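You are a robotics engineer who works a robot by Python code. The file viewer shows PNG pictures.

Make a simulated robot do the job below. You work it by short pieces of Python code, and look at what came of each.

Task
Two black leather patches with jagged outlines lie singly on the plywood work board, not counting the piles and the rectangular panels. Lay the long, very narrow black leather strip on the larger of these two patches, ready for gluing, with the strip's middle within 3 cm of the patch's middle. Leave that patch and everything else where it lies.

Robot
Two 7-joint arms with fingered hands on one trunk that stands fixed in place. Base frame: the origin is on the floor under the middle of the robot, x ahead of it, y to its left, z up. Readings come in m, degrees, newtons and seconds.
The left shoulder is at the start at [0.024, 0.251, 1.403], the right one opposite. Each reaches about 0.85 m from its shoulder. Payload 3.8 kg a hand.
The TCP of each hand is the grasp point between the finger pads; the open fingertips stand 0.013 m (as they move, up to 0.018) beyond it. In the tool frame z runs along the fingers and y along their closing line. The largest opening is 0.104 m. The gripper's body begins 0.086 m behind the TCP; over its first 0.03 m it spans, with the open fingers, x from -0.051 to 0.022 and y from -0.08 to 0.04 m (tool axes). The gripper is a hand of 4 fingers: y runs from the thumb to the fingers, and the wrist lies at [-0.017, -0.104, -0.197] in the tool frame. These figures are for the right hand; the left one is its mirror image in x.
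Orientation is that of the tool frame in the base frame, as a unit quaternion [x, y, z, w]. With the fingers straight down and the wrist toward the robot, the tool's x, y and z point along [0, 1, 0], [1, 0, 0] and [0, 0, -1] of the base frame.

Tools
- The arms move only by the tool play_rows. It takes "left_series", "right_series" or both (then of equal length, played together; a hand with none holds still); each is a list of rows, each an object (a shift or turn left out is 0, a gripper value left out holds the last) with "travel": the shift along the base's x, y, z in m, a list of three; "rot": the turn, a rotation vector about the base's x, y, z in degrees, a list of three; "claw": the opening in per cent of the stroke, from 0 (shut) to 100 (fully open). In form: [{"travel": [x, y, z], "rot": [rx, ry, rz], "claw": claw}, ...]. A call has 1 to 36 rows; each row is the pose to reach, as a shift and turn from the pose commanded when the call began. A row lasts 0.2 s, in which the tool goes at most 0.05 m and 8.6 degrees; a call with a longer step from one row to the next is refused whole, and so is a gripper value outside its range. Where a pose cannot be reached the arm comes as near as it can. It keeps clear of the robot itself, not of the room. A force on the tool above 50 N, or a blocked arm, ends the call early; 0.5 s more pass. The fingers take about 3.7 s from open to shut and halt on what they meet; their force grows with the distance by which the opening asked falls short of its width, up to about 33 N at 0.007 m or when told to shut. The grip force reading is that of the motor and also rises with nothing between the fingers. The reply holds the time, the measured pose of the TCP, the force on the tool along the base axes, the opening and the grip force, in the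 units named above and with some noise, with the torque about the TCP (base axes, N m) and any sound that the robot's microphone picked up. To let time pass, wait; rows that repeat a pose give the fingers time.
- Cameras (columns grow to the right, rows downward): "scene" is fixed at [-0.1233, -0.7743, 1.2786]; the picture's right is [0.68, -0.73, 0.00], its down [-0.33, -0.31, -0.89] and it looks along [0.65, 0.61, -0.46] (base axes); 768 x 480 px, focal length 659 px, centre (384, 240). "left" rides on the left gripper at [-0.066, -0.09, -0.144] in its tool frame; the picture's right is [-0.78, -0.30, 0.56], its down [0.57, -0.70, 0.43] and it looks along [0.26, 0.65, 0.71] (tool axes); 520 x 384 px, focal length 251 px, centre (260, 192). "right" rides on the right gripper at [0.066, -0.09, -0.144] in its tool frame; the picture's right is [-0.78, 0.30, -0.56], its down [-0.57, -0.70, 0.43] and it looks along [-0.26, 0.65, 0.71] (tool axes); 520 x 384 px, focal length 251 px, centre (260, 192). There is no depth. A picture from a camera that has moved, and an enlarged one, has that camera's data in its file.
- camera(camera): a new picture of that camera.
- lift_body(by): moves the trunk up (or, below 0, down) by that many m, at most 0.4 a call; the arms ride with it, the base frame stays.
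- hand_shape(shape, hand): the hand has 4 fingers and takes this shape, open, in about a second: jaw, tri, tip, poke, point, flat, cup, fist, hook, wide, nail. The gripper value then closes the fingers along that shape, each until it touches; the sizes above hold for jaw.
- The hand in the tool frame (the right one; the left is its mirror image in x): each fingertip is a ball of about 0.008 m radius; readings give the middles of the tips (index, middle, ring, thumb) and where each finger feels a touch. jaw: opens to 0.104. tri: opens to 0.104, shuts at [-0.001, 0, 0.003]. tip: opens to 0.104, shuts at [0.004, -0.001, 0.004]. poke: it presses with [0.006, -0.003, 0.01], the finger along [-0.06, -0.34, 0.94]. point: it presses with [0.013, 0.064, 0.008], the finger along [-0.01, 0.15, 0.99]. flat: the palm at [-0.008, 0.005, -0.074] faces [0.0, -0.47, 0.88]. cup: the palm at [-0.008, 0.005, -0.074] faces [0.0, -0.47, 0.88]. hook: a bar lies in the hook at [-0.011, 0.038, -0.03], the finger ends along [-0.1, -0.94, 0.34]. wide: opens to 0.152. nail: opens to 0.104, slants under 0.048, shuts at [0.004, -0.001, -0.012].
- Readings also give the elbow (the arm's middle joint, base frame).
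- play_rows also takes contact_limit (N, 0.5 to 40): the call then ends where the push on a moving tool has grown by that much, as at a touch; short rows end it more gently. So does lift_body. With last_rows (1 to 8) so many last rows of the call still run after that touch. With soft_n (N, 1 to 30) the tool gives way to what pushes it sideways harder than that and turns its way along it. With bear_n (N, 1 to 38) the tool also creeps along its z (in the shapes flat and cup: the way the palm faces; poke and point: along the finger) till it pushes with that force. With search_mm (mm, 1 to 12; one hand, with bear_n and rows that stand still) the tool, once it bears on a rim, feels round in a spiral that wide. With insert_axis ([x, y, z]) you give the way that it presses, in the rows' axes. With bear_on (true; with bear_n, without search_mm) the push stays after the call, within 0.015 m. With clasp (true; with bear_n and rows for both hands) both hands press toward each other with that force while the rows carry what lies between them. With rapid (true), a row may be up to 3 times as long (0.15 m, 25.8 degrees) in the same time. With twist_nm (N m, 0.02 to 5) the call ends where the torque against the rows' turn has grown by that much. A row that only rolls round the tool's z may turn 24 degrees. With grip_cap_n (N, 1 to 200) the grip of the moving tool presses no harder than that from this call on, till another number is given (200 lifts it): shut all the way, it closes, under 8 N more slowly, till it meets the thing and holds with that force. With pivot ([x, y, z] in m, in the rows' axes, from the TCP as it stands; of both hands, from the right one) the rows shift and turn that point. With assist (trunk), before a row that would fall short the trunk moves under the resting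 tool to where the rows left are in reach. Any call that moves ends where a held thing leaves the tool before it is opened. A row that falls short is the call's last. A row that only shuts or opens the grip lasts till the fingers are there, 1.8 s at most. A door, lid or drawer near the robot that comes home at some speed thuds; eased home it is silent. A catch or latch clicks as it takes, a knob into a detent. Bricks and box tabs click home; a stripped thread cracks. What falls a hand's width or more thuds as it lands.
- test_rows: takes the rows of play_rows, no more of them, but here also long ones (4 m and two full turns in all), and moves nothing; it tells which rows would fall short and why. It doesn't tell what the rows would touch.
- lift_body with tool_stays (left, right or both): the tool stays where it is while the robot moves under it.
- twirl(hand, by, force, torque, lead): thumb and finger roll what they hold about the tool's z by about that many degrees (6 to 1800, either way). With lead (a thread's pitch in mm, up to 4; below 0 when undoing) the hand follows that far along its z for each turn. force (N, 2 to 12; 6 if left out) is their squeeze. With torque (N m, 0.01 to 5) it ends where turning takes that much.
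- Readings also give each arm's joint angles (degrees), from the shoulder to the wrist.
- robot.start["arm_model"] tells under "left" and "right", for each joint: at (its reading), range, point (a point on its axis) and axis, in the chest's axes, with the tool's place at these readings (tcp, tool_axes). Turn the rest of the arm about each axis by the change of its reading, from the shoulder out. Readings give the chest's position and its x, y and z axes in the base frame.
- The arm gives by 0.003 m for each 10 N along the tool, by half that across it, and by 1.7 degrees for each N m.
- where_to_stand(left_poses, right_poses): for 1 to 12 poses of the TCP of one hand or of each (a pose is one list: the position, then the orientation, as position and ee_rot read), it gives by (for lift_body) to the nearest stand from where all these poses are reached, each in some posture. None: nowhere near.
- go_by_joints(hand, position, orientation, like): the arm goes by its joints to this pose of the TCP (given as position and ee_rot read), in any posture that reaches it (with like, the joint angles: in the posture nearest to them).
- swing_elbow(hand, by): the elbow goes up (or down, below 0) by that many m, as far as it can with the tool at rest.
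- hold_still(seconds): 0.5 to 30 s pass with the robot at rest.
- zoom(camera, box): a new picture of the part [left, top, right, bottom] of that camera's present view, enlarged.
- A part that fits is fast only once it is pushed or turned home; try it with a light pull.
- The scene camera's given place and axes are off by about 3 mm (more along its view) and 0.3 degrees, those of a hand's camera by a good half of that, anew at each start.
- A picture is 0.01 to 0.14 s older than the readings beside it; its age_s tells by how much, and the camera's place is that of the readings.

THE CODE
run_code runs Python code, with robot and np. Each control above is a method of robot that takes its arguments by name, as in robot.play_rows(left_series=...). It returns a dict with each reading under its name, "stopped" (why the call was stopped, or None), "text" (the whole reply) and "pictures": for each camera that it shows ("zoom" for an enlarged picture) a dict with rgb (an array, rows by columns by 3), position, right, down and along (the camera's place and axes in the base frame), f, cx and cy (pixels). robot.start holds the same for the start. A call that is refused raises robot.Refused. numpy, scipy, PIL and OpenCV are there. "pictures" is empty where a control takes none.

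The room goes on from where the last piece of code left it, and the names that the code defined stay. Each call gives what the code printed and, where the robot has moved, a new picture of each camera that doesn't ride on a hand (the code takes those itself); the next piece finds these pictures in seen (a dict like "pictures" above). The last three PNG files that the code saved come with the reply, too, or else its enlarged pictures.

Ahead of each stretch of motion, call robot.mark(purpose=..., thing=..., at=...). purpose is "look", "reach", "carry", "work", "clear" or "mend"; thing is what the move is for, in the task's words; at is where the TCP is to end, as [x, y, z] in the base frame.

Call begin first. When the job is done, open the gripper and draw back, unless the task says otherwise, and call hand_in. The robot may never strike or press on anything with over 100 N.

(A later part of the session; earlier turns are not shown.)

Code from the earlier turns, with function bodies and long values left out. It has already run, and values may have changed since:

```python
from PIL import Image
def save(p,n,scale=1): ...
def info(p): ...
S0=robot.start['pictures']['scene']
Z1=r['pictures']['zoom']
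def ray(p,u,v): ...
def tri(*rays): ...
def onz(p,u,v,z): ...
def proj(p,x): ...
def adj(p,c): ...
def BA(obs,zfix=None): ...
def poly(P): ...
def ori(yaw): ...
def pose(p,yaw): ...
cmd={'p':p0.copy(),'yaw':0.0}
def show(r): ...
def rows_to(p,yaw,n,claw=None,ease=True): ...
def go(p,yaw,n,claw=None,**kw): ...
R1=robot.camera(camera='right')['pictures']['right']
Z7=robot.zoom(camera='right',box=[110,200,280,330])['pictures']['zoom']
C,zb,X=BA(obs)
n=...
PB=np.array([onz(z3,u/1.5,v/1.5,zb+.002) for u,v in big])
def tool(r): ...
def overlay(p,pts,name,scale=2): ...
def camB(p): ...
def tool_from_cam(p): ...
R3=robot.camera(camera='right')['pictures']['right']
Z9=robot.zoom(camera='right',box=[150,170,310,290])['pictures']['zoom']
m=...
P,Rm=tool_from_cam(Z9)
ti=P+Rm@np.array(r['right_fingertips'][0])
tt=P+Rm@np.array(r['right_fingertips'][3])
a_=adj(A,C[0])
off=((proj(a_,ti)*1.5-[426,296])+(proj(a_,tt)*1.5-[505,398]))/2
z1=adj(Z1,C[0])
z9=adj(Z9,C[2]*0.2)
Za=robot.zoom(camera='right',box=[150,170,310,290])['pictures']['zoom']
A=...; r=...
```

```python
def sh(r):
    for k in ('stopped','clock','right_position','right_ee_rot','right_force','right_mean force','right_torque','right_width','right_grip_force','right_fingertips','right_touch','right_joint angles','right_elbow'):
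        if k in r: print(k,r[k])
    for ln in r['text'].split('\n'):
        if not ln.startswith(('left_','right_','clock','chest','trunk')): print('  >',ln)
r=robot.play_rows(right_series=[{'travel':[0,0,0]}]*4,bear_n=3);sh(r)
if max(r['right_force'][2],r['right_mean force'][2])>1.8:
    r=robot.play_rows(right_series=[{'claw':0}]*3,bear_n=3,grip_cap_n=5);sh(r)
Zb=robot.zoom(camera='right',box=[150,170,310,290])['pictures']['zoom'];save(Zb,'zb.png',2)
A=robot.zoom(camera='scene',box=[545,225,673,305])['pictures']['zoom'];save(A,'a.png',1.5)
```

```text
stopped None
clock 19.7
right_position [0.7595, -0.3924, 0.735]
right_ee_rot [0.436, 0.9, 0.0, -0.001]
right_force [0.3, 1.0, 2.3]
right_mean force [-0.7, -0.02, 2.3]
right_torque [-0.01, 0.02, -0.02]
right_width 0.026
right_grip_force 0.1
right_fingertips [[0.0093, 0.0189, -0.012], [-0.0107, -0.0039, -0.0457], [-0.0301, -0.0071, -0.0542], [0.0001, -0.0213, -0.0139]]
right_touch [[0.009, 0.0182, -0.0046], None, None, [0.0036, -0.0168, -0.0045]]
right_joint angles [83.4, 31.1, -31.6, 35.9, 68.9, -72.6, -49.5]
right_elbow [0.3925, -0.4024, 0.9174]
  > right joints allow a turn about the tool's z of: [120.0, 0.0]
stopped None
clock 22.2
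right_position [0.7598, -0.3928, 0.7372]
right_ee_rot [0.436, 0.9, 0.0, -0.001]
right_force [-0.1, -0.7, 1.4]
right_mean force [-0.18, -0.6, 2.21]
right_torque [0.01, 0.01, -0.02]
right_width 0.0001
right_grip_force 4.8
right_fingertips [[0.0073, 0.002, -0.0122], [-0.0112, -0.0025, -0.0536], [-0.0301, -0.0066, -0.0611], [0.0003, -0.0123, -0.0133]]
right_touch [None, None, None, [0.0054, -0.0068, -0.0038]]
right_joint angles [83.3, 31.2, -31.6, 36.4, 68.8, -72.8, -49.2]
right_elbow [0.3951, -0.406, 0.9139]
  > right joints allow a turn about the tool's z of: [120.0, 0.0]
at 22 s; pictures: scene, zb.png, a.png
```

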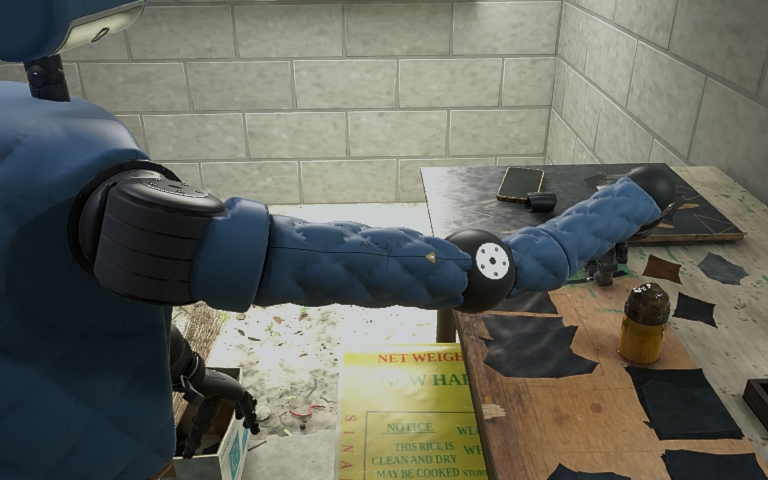

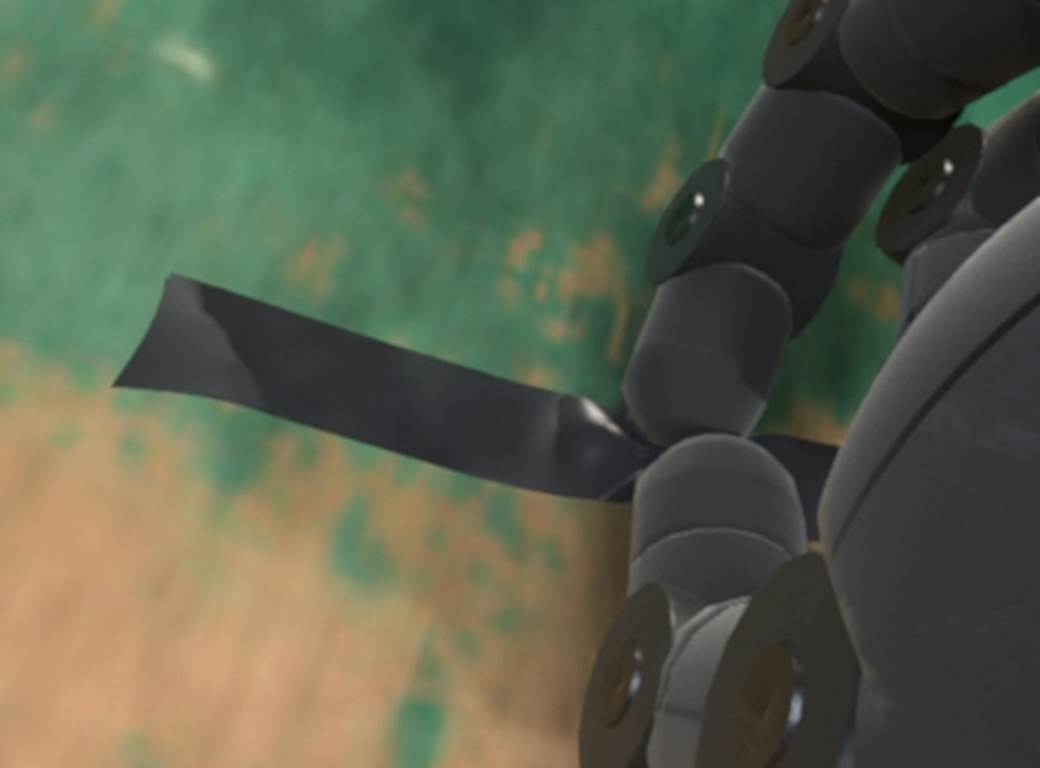

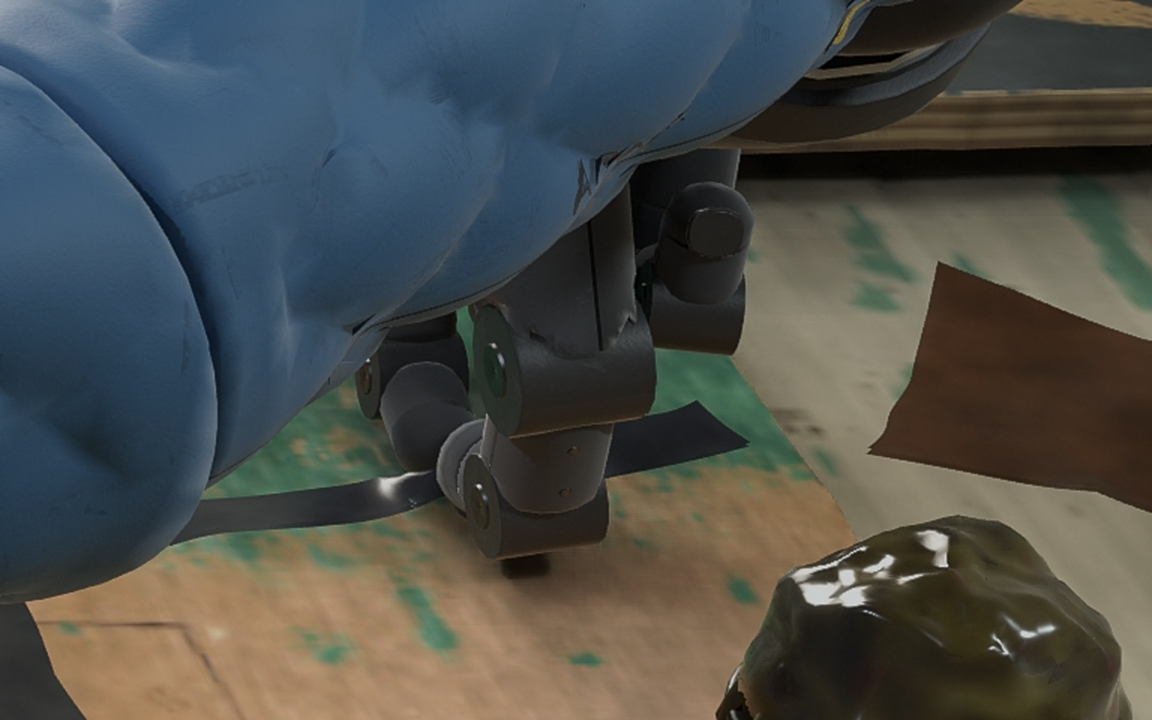

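```python
robot.mark(purpose='carry',thing='long narrow black leather strip',at=[0.543,-0.418,0.745])
r=robot.play_rows(right_series=[{'travel':[0,0,0.008*i]} for i in range(1,7)]);sh(r)
Zc=robot.zoom(camera='right',box=[150,170,310,290])['pictures']['zoom'];save(Zc,'zc.png',2)
A=robot.zoom(camera='scene',box=[545,215,673,295])['pictures']['zoom'];save(A,'a.png',1.5)
print(tool_from_cam(Zc)[0])
```

```text
stopped None
clock 23.9
right_position [0.762, -0.3909, 0.7822]
right_ee_rot [0.438, 0.899, 0.002, -0.002]
right_force [-0.8, -0.6, 0.7]
right_torque [0.0, -0.01, 0.02]
right_width 0.0001
right_grip_force 4.8
right_fingertips [[0.0073, 0.002, -0.0122], [-0.0108, -0.0011, -0.0556], [-0.0305, -0.0053, -0.0628], [0.0003, -0.0123, -0.0133]]
right_joint angles [87.0, 32.1, -31.6, 38.8, 67.9, -77.3, -45.9]
right_elbow [0.3946, -0.4081, 0.9355]
  > right joints allow a turn about the tool's z of: [120.0, 0.0]
[ 0.7608 -0.3914  0.7806]
at 24 s; pictures: scene, zc.png, a.png
```

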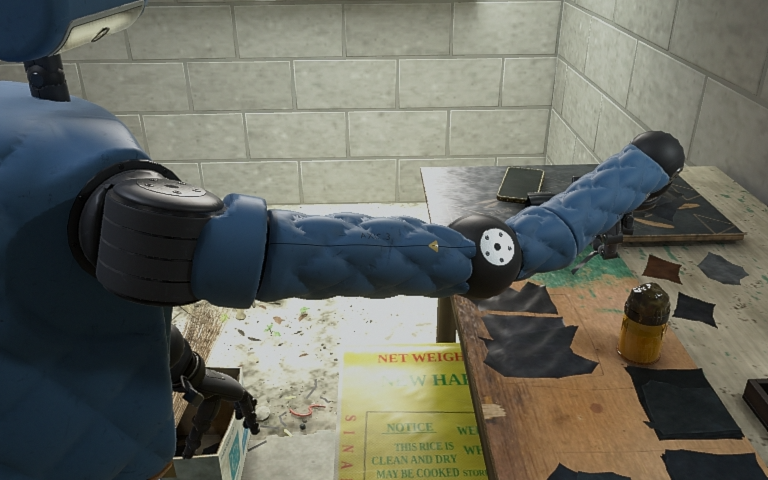

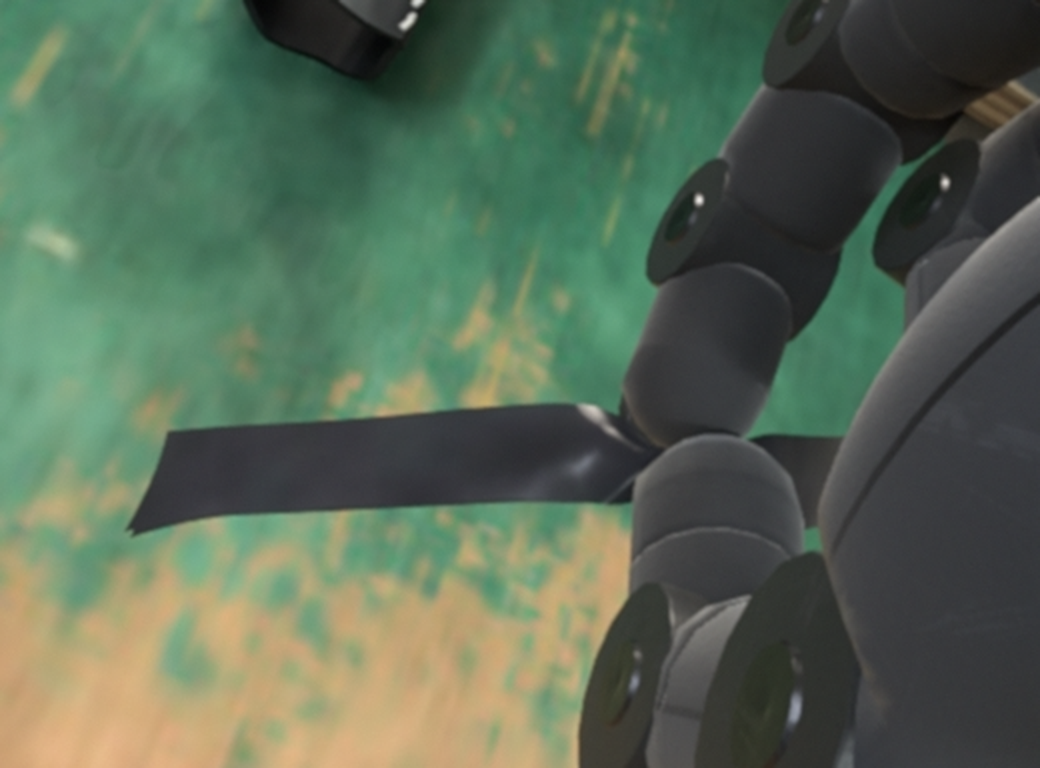

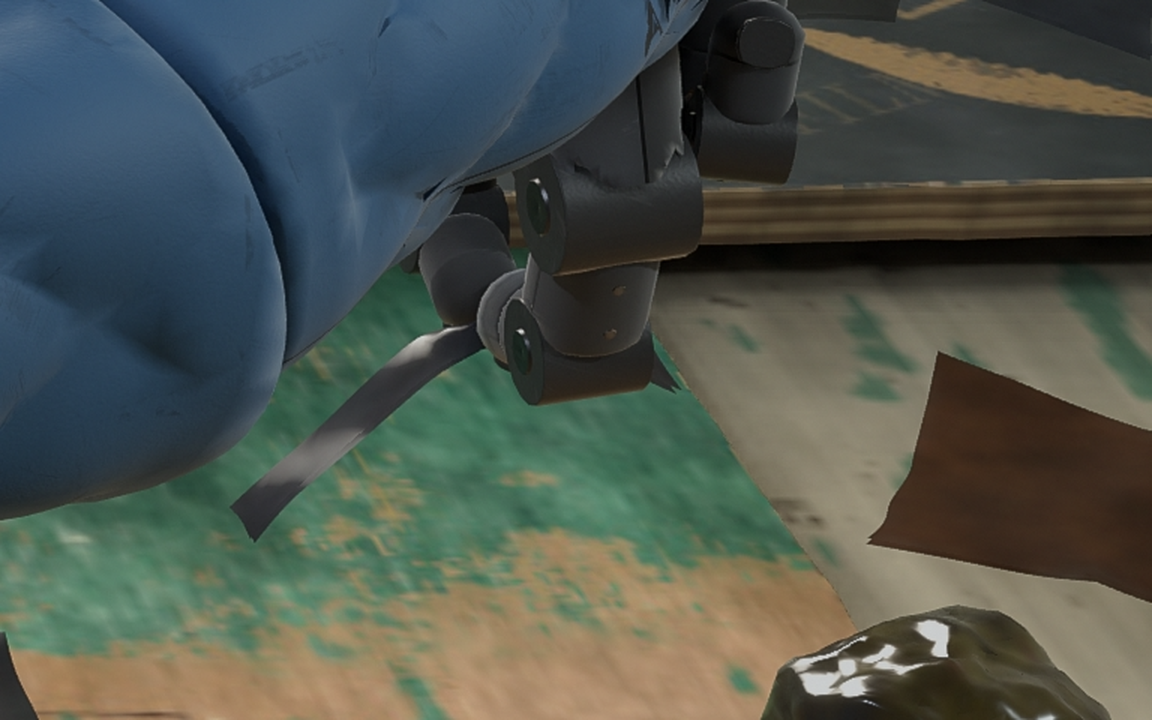

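```python
Pb,Rb=tool_from_cam(Zb)
e1=np.array([onz(Zb,u/2,v/2,0.7385) for u,v in [(172,274),(112,386)]]).mean(0);print('end in tool',(e1-Pb)@Rb)
Pc,Rc=tool_from_cam(Zc)
a_=adj(A,C[0])
for a,b in [((231,507),(168,432)),((254,541),(129,532))]:
    x,e=tri(ray(a_,*(np.array(a)+off)/1.5),ray(Zc,b[0]/2,b[1]/2));print(x,(x-Pc)@Rc,e)
# patch by hand camera
PR=np.array([onz(R1,u/2,v/2,0.740) for u,v in [(232,487),(368,560),(352,594),(373,602),(313,663),(306,688),(327,744),(78,735),(63,665),(130,608),(138,562),(172,582),(210,492)]]);print(PR)
print(PB)
import cv2
cn=poly(PB)[1];cont=(PB[:,:2]*1000).astype(np.float32)
for ang in range(-100,50,10):
    u=np.array([np.cos(np.radians(ang)),np.sin(np.radians(ang))]);w=np.array([-u[1],u[0]])
    print(ang,round(min(cv2.pointPolygonTest(cont,tuple(map(float,(cn+u*s_+w*t_)*1000)),True) for s_ in np.linspace(-.058,.058,13) for t_ in(-.006,.006)),1))
cmd['p']=np.array([0.7615,-0.3912,0.7822])
for yaw in (60,70,80,-20):
    t=robot.test_rows(right_series=rows_to([0.543,-0.415,0.80],yaw,12)+rows_to([0.543,-0.415,0.74],yaw,1));print(yaw,t['text'])
```

```text
end in tool [ 0.058  -0.0227 -0.0039]
[ 0.7184 -0.3648  0.7549] [ 0.0469 -0.0171  0.0259] [np.float64(0.001058996918294418), np.float64(0.0010589969182943704)]
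[ 0.7109 -0.3735  0.7548] [ 0.0447 -0.0284  0.0259] [np.float64(0.001125115566944091), np.float64(0.0011251155669442193)]
[[ 0.5526 -0.3269  0.74  ]
 [ 0.6193 -0.4089  0.74  ]
 [ 0.6005 -0.4253  0.74  ]
 [ 0.6119 -0.4369  0.74  ]
 [ 0.5634 -0.4526  0.74  ]
 [ 0.5552 -0.4635  0.74  ]
 [ 0.556  -0.4982  0.74  ]
 [ 0.4538 -0.4258  0.74  ]
 [ 0.4547 -0.3909  0.74  ]
 [ 0.486  -0.3766  0.74  ]
 [ 0.4949 -0.3534  0.74  ]
 [ 0.5073 -0.3716  0.74  ]
 [ 0.5398 -0.3258  0.74  ]]
[[ 0.5593 -0.3284  0.7405]
 [ 0.5901 -0.3681  0.7405]
 [ 0.6264 -0.4104  0.7405]
 [ 0.6074 -0.4265  0.7405]
 [ 0.618  -0.4325  0.7405]
 [ 0.6216 -0.4386  0.7405]
 [ 0.5688 -0.4553  0.7405]
 [ 0.5608 -0.4642  0.7405]
 [ 0.5644 -0.4993  0.7405]
 [ 0.5387 -0.5034  0.7405]
 [ 0.5214 -0.49    0.7405]
 [ 0.5013 -0.4781  0.7405]
 [ 0.4576 -0.4273  0.7405]
 [ 0.4628 -0.3901  0.7405]
 [ 0.4883 -0.3803  0.7405]
 [ 0.5013 -0.3636  0.7405]
 [ 0.5027 -0.3518  0.7405]
 [ 0.5121 -0.3715  0.7405]
 [ 0.5436 -0.3266  0.7405]]
-100 16.8
-90 9.2
-80 2.1
-70 -3.5
-60 -8.3
-50 -7.9
-40 -5.2
-30 0.1
-20 6.9
-10 12.1
0 11.4
10 16.5
20 13.1
30 11.4
40 11.5
60 every row is in reach
right fingertips at the last pose, as now bent (base frame): [[0.536, -0.41, 0.753], [0.55, -0.422, 0.797], [0.565, -0.434, 0.804], [0.535, -0.425, 0.754]]
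70 every row is in reach
right fingertips at the last pose, as now bent (base frame): [[0.535, -0.411, 0.753], [0.551, -0.421, 0.797], [0.568, -0.43, 0.804], [0.537, -0.426, 0.754]]
80 every row is in reach
right fingertips at the last pose, as now bent (base frame): [[0.535, -0.412, 0.753], [0.552, -0.419, 0.797], [0.57, -0.425, 0.804], [0.539, -0.427, 0.754]]
-20 every row is in reach
right fingertips at the last pose, as now bent (base frame): [[0.545, -0.409, 0.753], [0.536, -0.425, 0.797], [0.526, -0.441, 0.804], [0.53, -0.411, 0.754]]
at 24 s; pictures: scene
```

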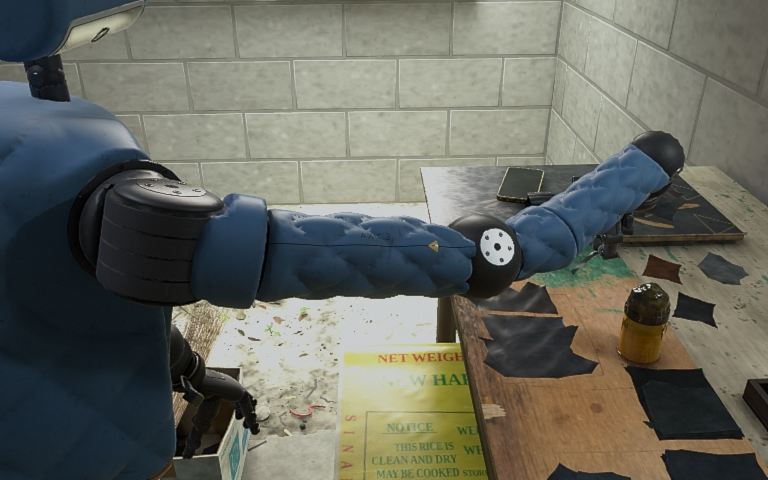

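```python
robot.mark(purpose='carry',thing='long narrow black leather strip',at=[0.5425,-0.411,0.741])
tgt=np.array([0.5425,-0.411,0.780]);rows=rows_to(tgt,69,14)
for i,row in enumerate(rows): row['travel'][2]+=0.025*np.sin(np.pi*(i+1)/14)
t=robot.test_rows(right_series=rows);print(t['text'])
if 'every row' in t['text']:
    r=robot.play_rows(right_series=rows);cmd['p']=tgt;cmd['yaw']=69;sh(r)
    R4=robot.camera(camera='right')['pictures']['right'];save(R4,'r4.png',2)
    A=robot.zoom(camera='scene',box=[440,260,680,410])['pictures']['zoom'];save(A,'a.png',1.5)
```

```text
every row is in reach
right fingertips at the last pose, as now bent (base frame): [[0.535, -0.407, 0.793], [0.55, -0.417, 0.837], [0.567, -0.426, 0.844], [0.536, -0.422, 0.794]]
stopped None
clock 27.2
right_position [0.5395, -0.4106, 0.7804]
right_ee_rot [0.183, 0.983, 0.003, -0.001]
right_force [-0.4, -1.1, -0.3]
right_torque [0.0, -0.04, -0.01]
right_width 0.0001
right_grip_force 4.9
right_fingertips [[0.0073, 0.002, -0.0122], [-0.0108, -0.0011, -0.0556], [-0.0305, -0.0053, -0.0628], [0.0008, -0.0129, -0.0128]]
right_joint angles [49.2, 62.0, -14.5, 91.9, 97.5, -90.3, -53.7]
right_elbow [0.2347, -0.5309, 0.8844]
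  > right joints allow a turn about the tool's z of: [200.0, -130.0]
at 27 s; pictures: scene, r4.png, a.png
```

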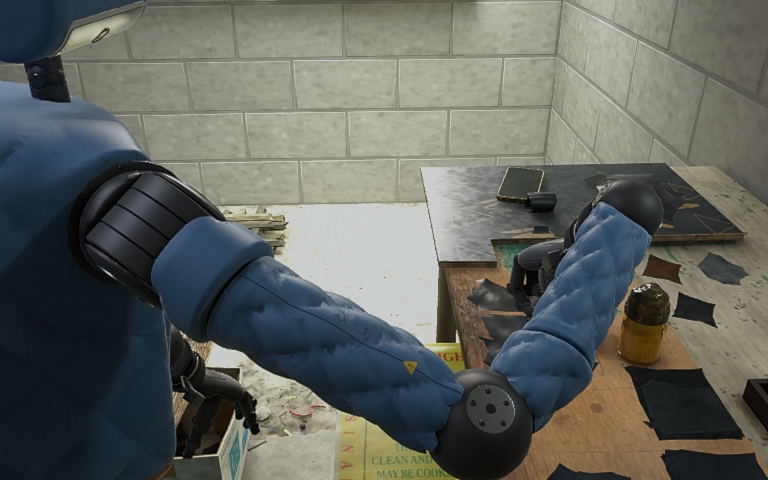

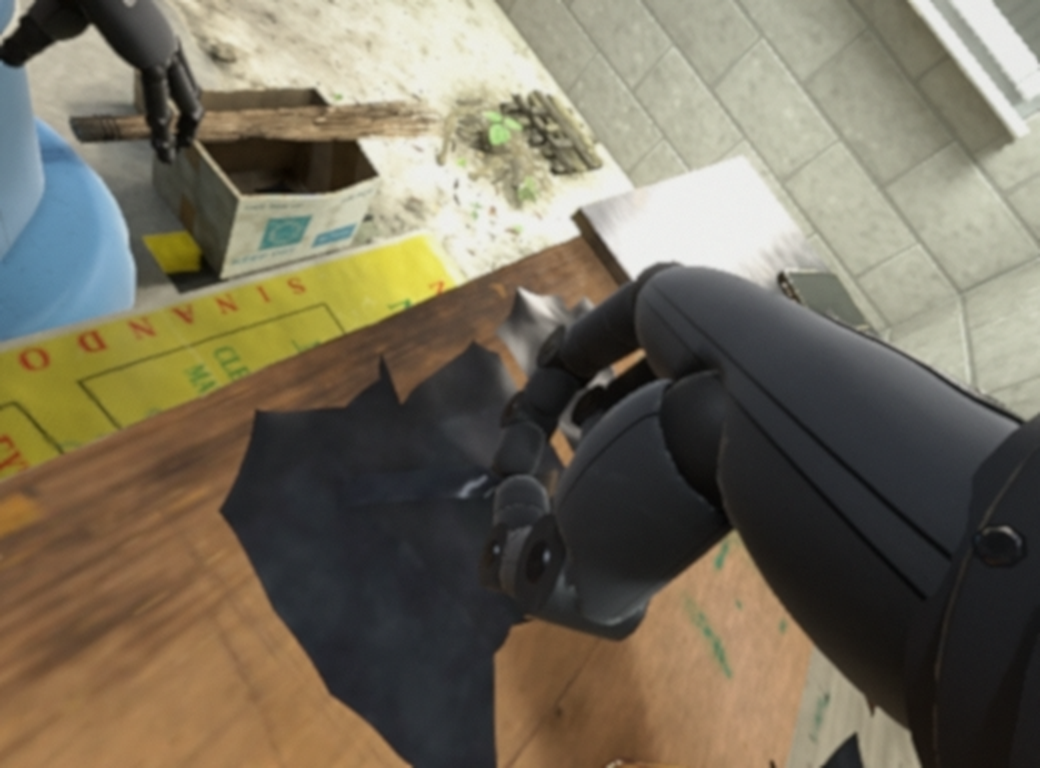

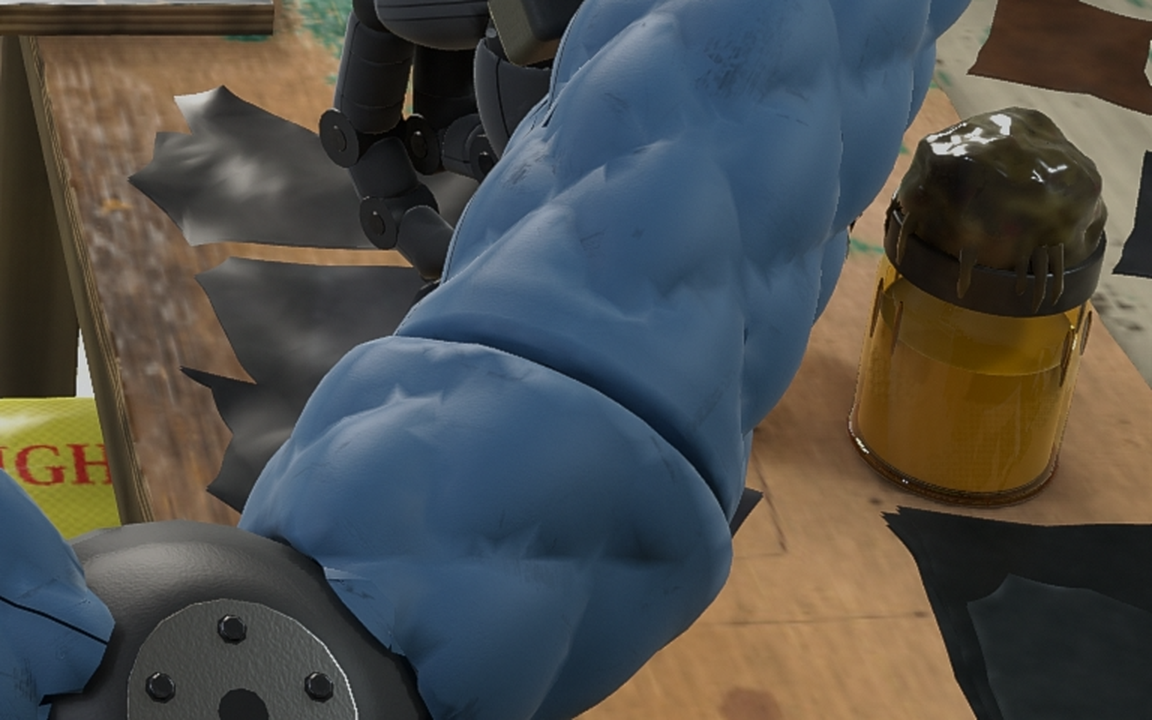

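```python
P4,Rm4=tool_from_cam(R4);print(P4,P4+Rm4@[0.004,-0.005,-0.004])
for (u,v),k in [((475,341),18),((402,404),17),((382,355),16),((256,409),13),((220,512),12),((331,693),11),((495,654),7)]:
    x=onz(R4,u/2,v/2,0.739);print(x,x-PB[k])
Zd=robot.zoom(camera='right',box=[150,170,310,290])['pictures']['zoom'];overlay(Zd,[],'zd.png')
```

```text
[ 0.5403 -0.4107  0.778 ] [ 0.5347 -0.4139  0.782 ]
[ 0.5418 -0.3236  0.739 ] [-0.0018  0.003  -0.0015]
[ 0.5088 -0.3695  0.739 ] [-0.0032  0.002  -0.0015]
[ 0.4971 -0.3489  0.739 ] [-0.0056  0.0029 -0.0015]
[ 0.4562 -0.3873  0.739 ] [-0.0066  0.0028 -0.0015]
[ 0.4549 -0.4245  0.739 ] [-0.0027  0.0028 -0.0015]
[ 0.4988 -0.4736  0.739 ] [-0.0025  0.0046 -0.0015]
[ 0.5574 -0.4616  0.739 ] [-0.0034  0.0026 -0.0015]
at 27 s; pictures: zd.png
```

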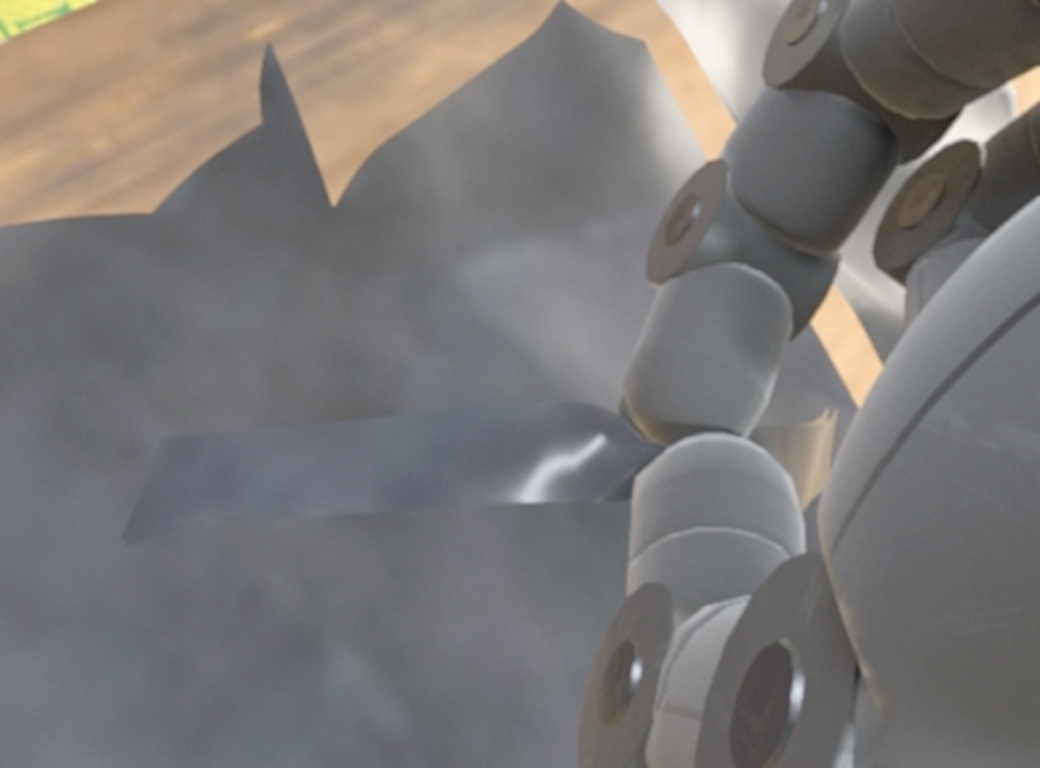

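```python
r=go(cmd['p']+[0.002,0.001,-0.0385],69,8,contact_limit=2.5);sh(r)
Ze=robot.zoom(camera='right',box=[150,170,310,290])['pictures']['zoom'];overlay(Ze,[],'ze.png')
print(tool_from_cam(Ze)[0])
```

```text
stopped None
clock 29.4
right_position [0.5424, -0.4112, 0.742]
right_ee_rot [0.184, 0.983, 0.0, 0.0]
right_force [0.2, -1.3, 0.2]
right_torque [0.01, -0.02, 0.03]
right_width 0.0001
right_grip_force 5.1
right_fingertips [[0.0073, 0.002, -0.0122], [-0.0108, -0.0011, -0.0556], [-0.0305, -0.0053, -0.0628], [0.0008, -0.0129, -0.0128]]
right_joint angles [45.1, 60.7, -14.9, 90.9, 95.4, -86.5, -57.0]
right_elbow [0.2256, -0.5274, 0.8708]
  > right joints allow a turn about the tool's z of: [200.0, -130.0]
[ 0.5424 -0.4098  0.7403]
at 29 s; pictures: scene, ze.png
```

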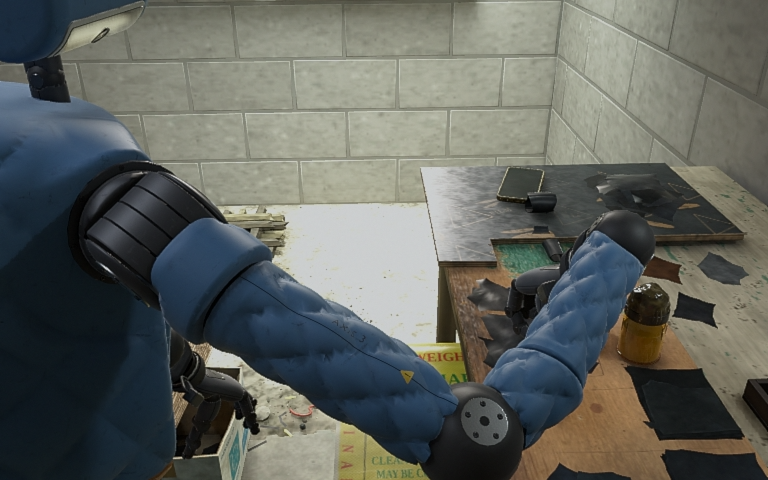

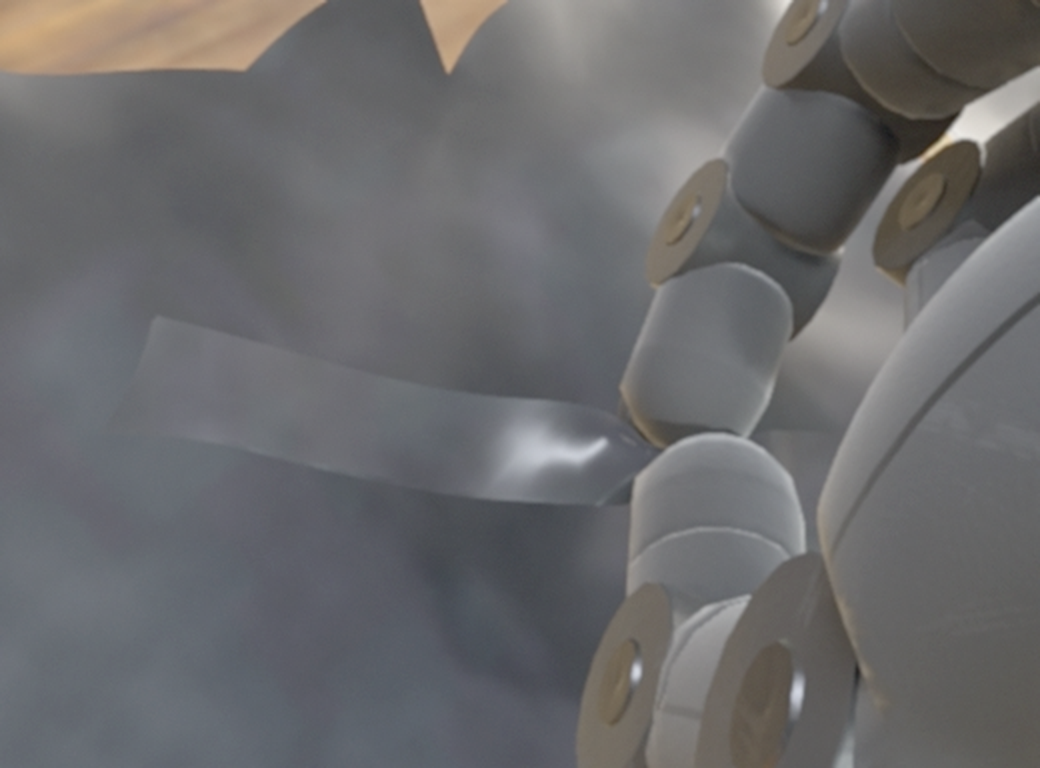

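```python
robot.mark(purpose='clear',thing='long narrow black leather strip',at=[0.5425,-0.411,0.90])
r=robot.play_rows(right_series=[{'claw':28}]);sh(r)
Zf=robot.zoom(camera='right',box=[150,170,310,290])['pictures']['zoom'];overlay(Zf,[],'zf.png')
t=robot.test_rows(right_series=[{'travel':[0,0,0.16]}]);print(t['text'])
```

```text
stopped None
clock 30.4
right_position [0.5424, -0.4112, 0.7424]
right_ee_rot [0.184, 0.983, 0.0, 0.001]
right_force [-0.4, -1.4, -0.4]
right_mean force [0.11, -0.31, 0.06]
right_torque [0.0, 0.0, 0.0]
right_width 0.0281
right_grip_force 0.2
right_fingertips [[0.0094, 0.0216, -0.0119], [-0.0108, -0.0039, -0.0468], [-0.0302, -0.0065, -0.0545], [-0.0004, -0.0231, -0.0131]]
right_joint angles [45.1, 60.7, -14.9, 90.9, 95.4, -86.5, -57.0]
right_elbow [0.2256, -0.5274, 0.8708]
  > right joints allow a turn about the tool's z of: [200.0, -130.0]
every row is in reach
right fingertips at the last pose, as now bent (base frame): [[0.542, -0.387, 0.914], [0.551, -0.418, 0.948], [0.568, -0.427, 0.956], [0.534, -0.431, 0.915]]
at 30 s; pictures: scene, zf.png
```

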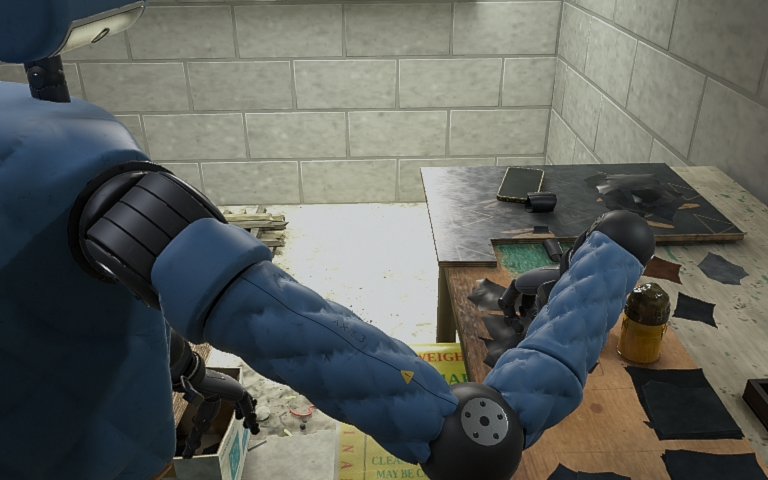

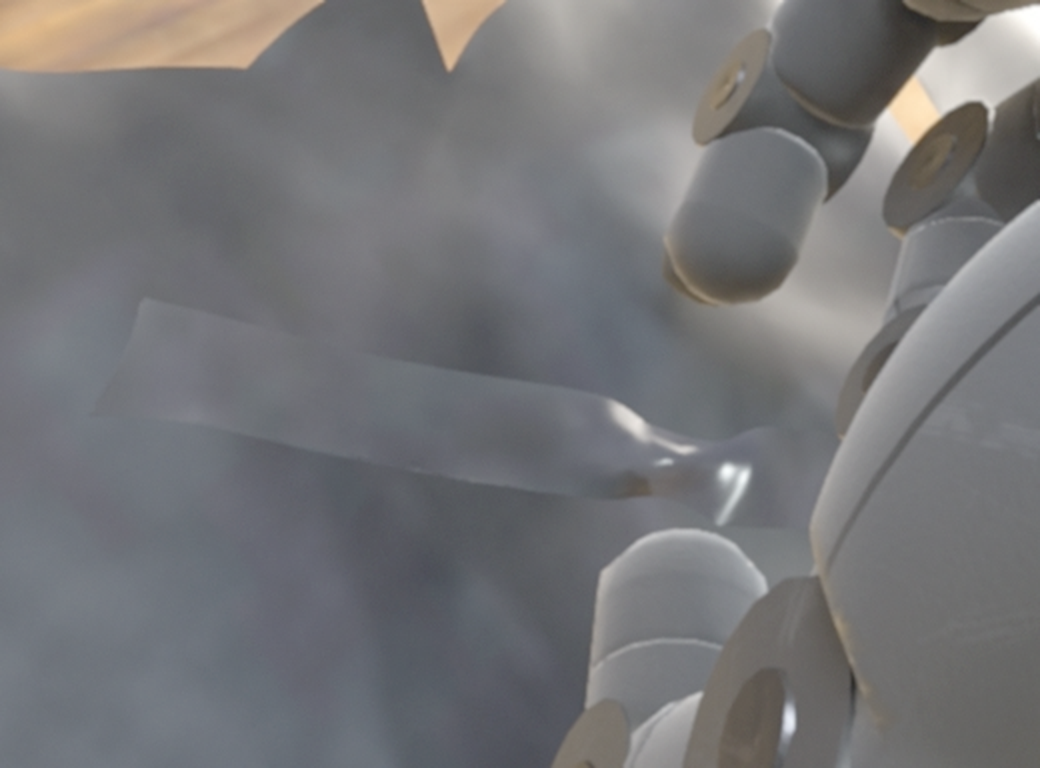

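```python
r=robot.hold_still(seconds=1.0)
def stretch(p,name,scale=2,lo=1,hi=97):
    a=p['rgb'].astype(float);l_,h_=np.percentile(a,[lo,hi]);a=np.clip((a-l_)/(h_-l_),0,1)**0.7*255
    im=Image.fromarray(a.astype(np.uint8));im.resize((int(im.width*scale),int(im.height*scale)),Image.LANCZOS).save(name)
Zg=robot.zoom(camera='right',box=[205,210,291,274])['pictures']['zoom'];stretch(Zg,'zg.png')
```

```text
at 31 s; pictures: scene, zg.png
```

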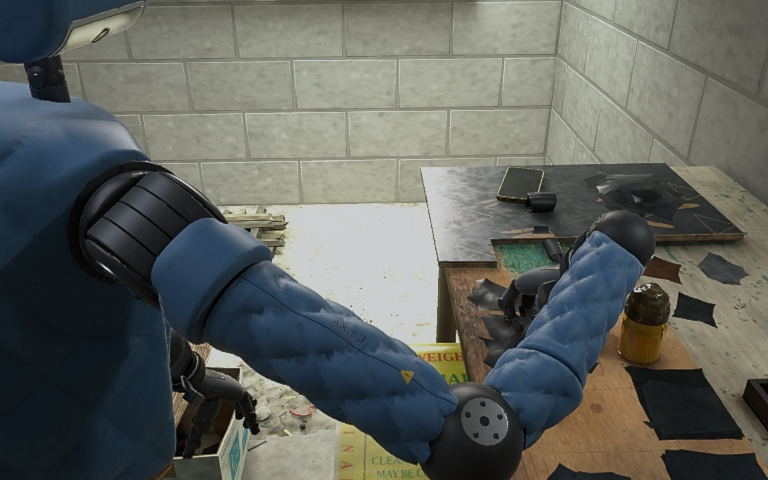

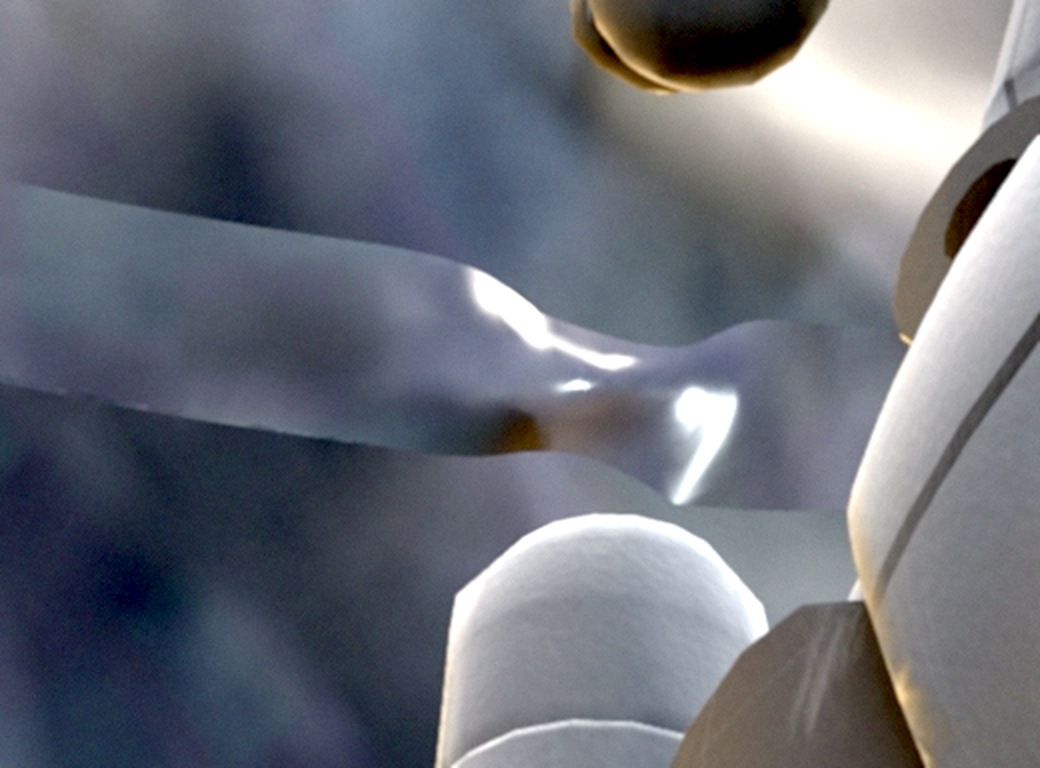

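```python
tgt=cmd['p']+[0,0,0.19]
robot.mark(purpose='clear',thing='long narrow black leather strip',at=[round(float(v),3) for v in tgt])
rows=rows_to(tgt,69,13)
for i,row in enumerate(rows):
    if i>=3: row['claw']=100
t=robot.test_rows(right_series=rows);print(t['text'])
if 'every row' in t['text']:
    r=robot.play_rows(right_series=rows);cmd['p']=tgt;sh(r)
    R5=robot.camera(camera='right')['pictures']['right'];save(R5,'r5.png',2)
    Zh=robot.zoom(camera='right',box=[80,215,260,348])['pictures']['zoom'];stretch(Zh,'zh.png',hi=70)
```

```text
every row is in reach
right fingertips at the last pose, as now bent (base frame): [[0.542, -0.387, 0.944], [0.551, -0.418, 0.978], [0.568, -0.427, 0.986], [0.534, -0.431, 0.945]]
stopped None
clock 34.2
right_position [0.5424, -0.4114, 0.9329]
right_ee_rot [0.183, 0.983, 0.0, -0.001]
right_force [-1.1, 0.0, -0.7]
right_torque [-0.04, -0.03, 0.04]
right_width 0.0945
right_grip_force 0.0
right_fingertips [[0.0117, 0.0538, 0.0041], [-0.0108, -0.0039, -0.0468], [-0.0302, -0.0065, -0.0545], [0.0, -0.0612, 0.0007]]
right_joint angles [79.4, 62.2, -25.5, 86.5, 103.5, -104.5, -43.4]
right_elbow [0.2784, -0.5316, 0.9545]
  > right joints allow a turn about the tool's z of: [220.0, -80.0]
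at 35 s; pictures: scene, r5.png, zh.png
```

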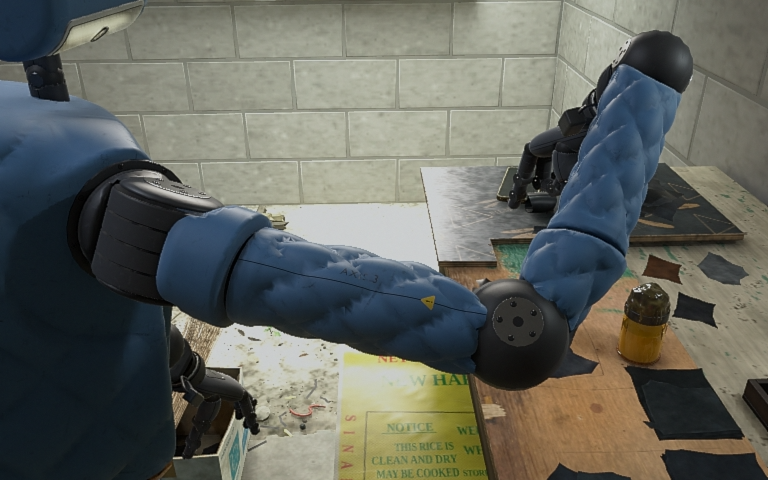

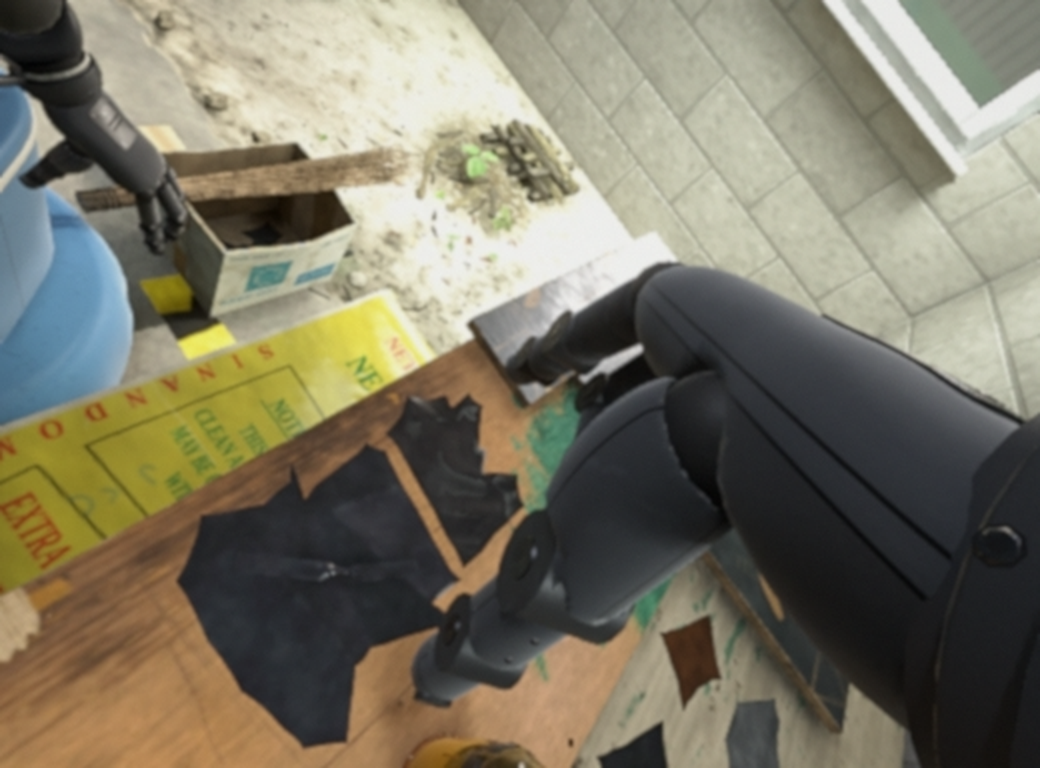

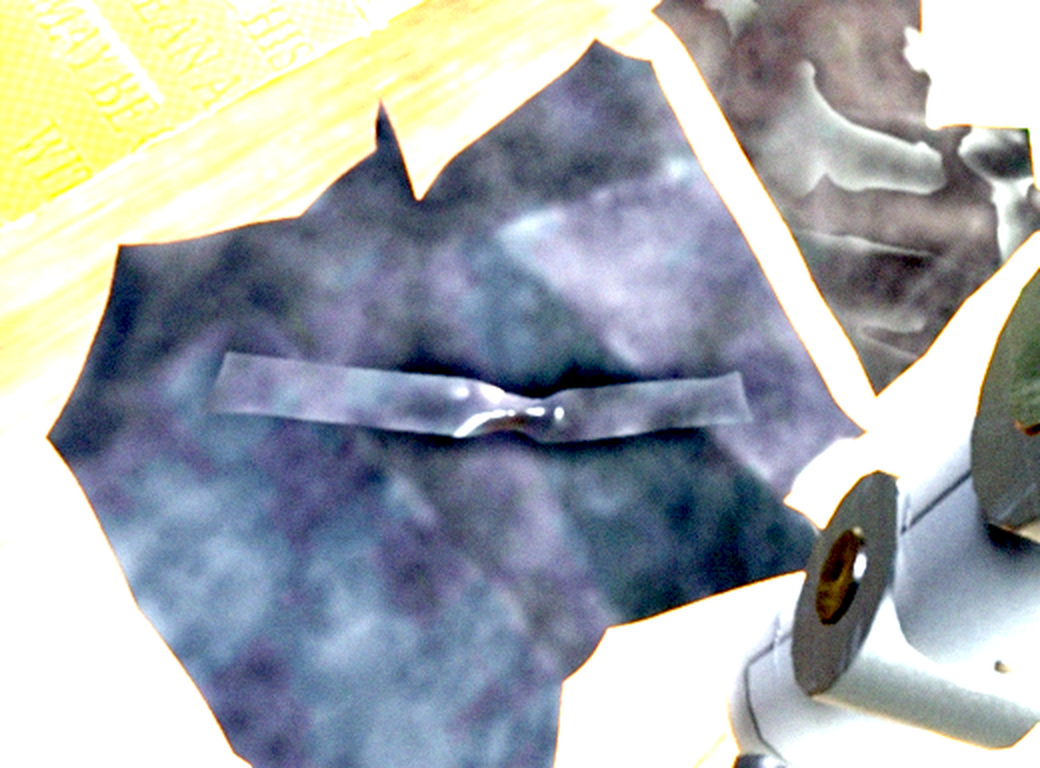

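```python
st=np.array([onz(Zh,u/2,v/2,0.741) for u,v in [(227,351),(206,412),(740,372),(752,421)]]);print(st)
mid=onz(Zh,515/2,415/2,0.743);print('ends mean',st.mean(0),'middle',mid,'length',np.linalg.norm(st[:2].mean(0)-st[2:].mean(0)))
pp=np.array([onz(R5,u/2,v/2,0.740) for u,v in [(386,451),(458,580),(432,603),(446,612),(450,625),(370,647),(355,666),(346,741),(304,747),(241,690),(207,638),(177,581),(201,515),(264,505),(290,483),(292,465),(305,499),(366,444)]])
ar,c=poly(pp);print('patch',ar,c,'offsets',np.linalg.norm(c-mid[:2]),np.linalg.norm(c-st.mean(0)[:2]))
for a,b in [((146,298),(227,351)),((93,414),(206,412))]:
    print('end',tri(ray(Zf,a[0]/2,a[1]/2),ray(Zh,b[0]/2,b[1]/2)))
for a,b in [((468,263),(480,380)),((680,504),(545,442)),((755,321),(562,391)),((490,456),(462,437)),((600,385),(515,412))]:
    print('crease',tri(ray(Zg,a[0]/2,a[1]/2),ray(Zh,b[0]/2,b[1]/2)))
Zi=robot.zoom(camera='right',box=[125,255,211,319])['pictures']['zoom'];stretch(Zi,'zi.png',hi=99)
S1=robot.camera(camera='scene')['pictures']['scene']
Image.fromarray(np.hstack([S0['rgb'][150:,420:],S1['rgb'][150:,420:]]).astype(np.uint8)).resize((1392,660)).save('cmp.png')
```

```text
[[ 0.4789 -0.4078  0.741 ]
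 [ 0.4782 -0.4192  0.741 ]
 [ 0.5864 -0.3997  0.741 ]
 [ 0.5906 -0.4102  0.741 ]]
ends mean [ 0.5335 -0.4092  0.741 ] middle [ 0.5359 -0.4145  0.743 ] length 0.11026621112737651
patch 0.016286584857711853 [ 0.5343 -0.414 ] offsets 0.0016512985486442668 0.0047909449830766
end (array([ 0.4783, -0.4097,  0.7502]), [np.float64(0.00026996067885523805), np.float64(0.000269960678855157)])
end (array([ 0.4773, -0.4198,  0.7462]), [np.float64(0.00045109345270931834), np.float64(0.00045109345270939727)])
crease (array([ 0.5251, -0.4095,  0.7514]), [np.float64(0.00046133257477155024), np.float64(0.00046133257477152417)])
crease (array([ 0.5413, -0.4194,  0.7479]), [np.float64(0.0007328968046525732), np.float64(0.0007328968046524447)])
crease (array([ 0.5411, -0.4107,  0.7555]), [np.float64(0.00039003578998717626), np.float64(0.0003900357899874868)])
crease (array([ 0.5223, -0.4223,  0.7586]), [np.float64(3.115254645949221e-05), np.float64(3.1152546459664976e-05)])
crease (array([ 0.5331, -0.4151,  0.7523]), [np.float64(0.00047818374186362595), np.float64(0.00047818374186363484)])
at 38 s; pictures: zi.png, cmp.png
```

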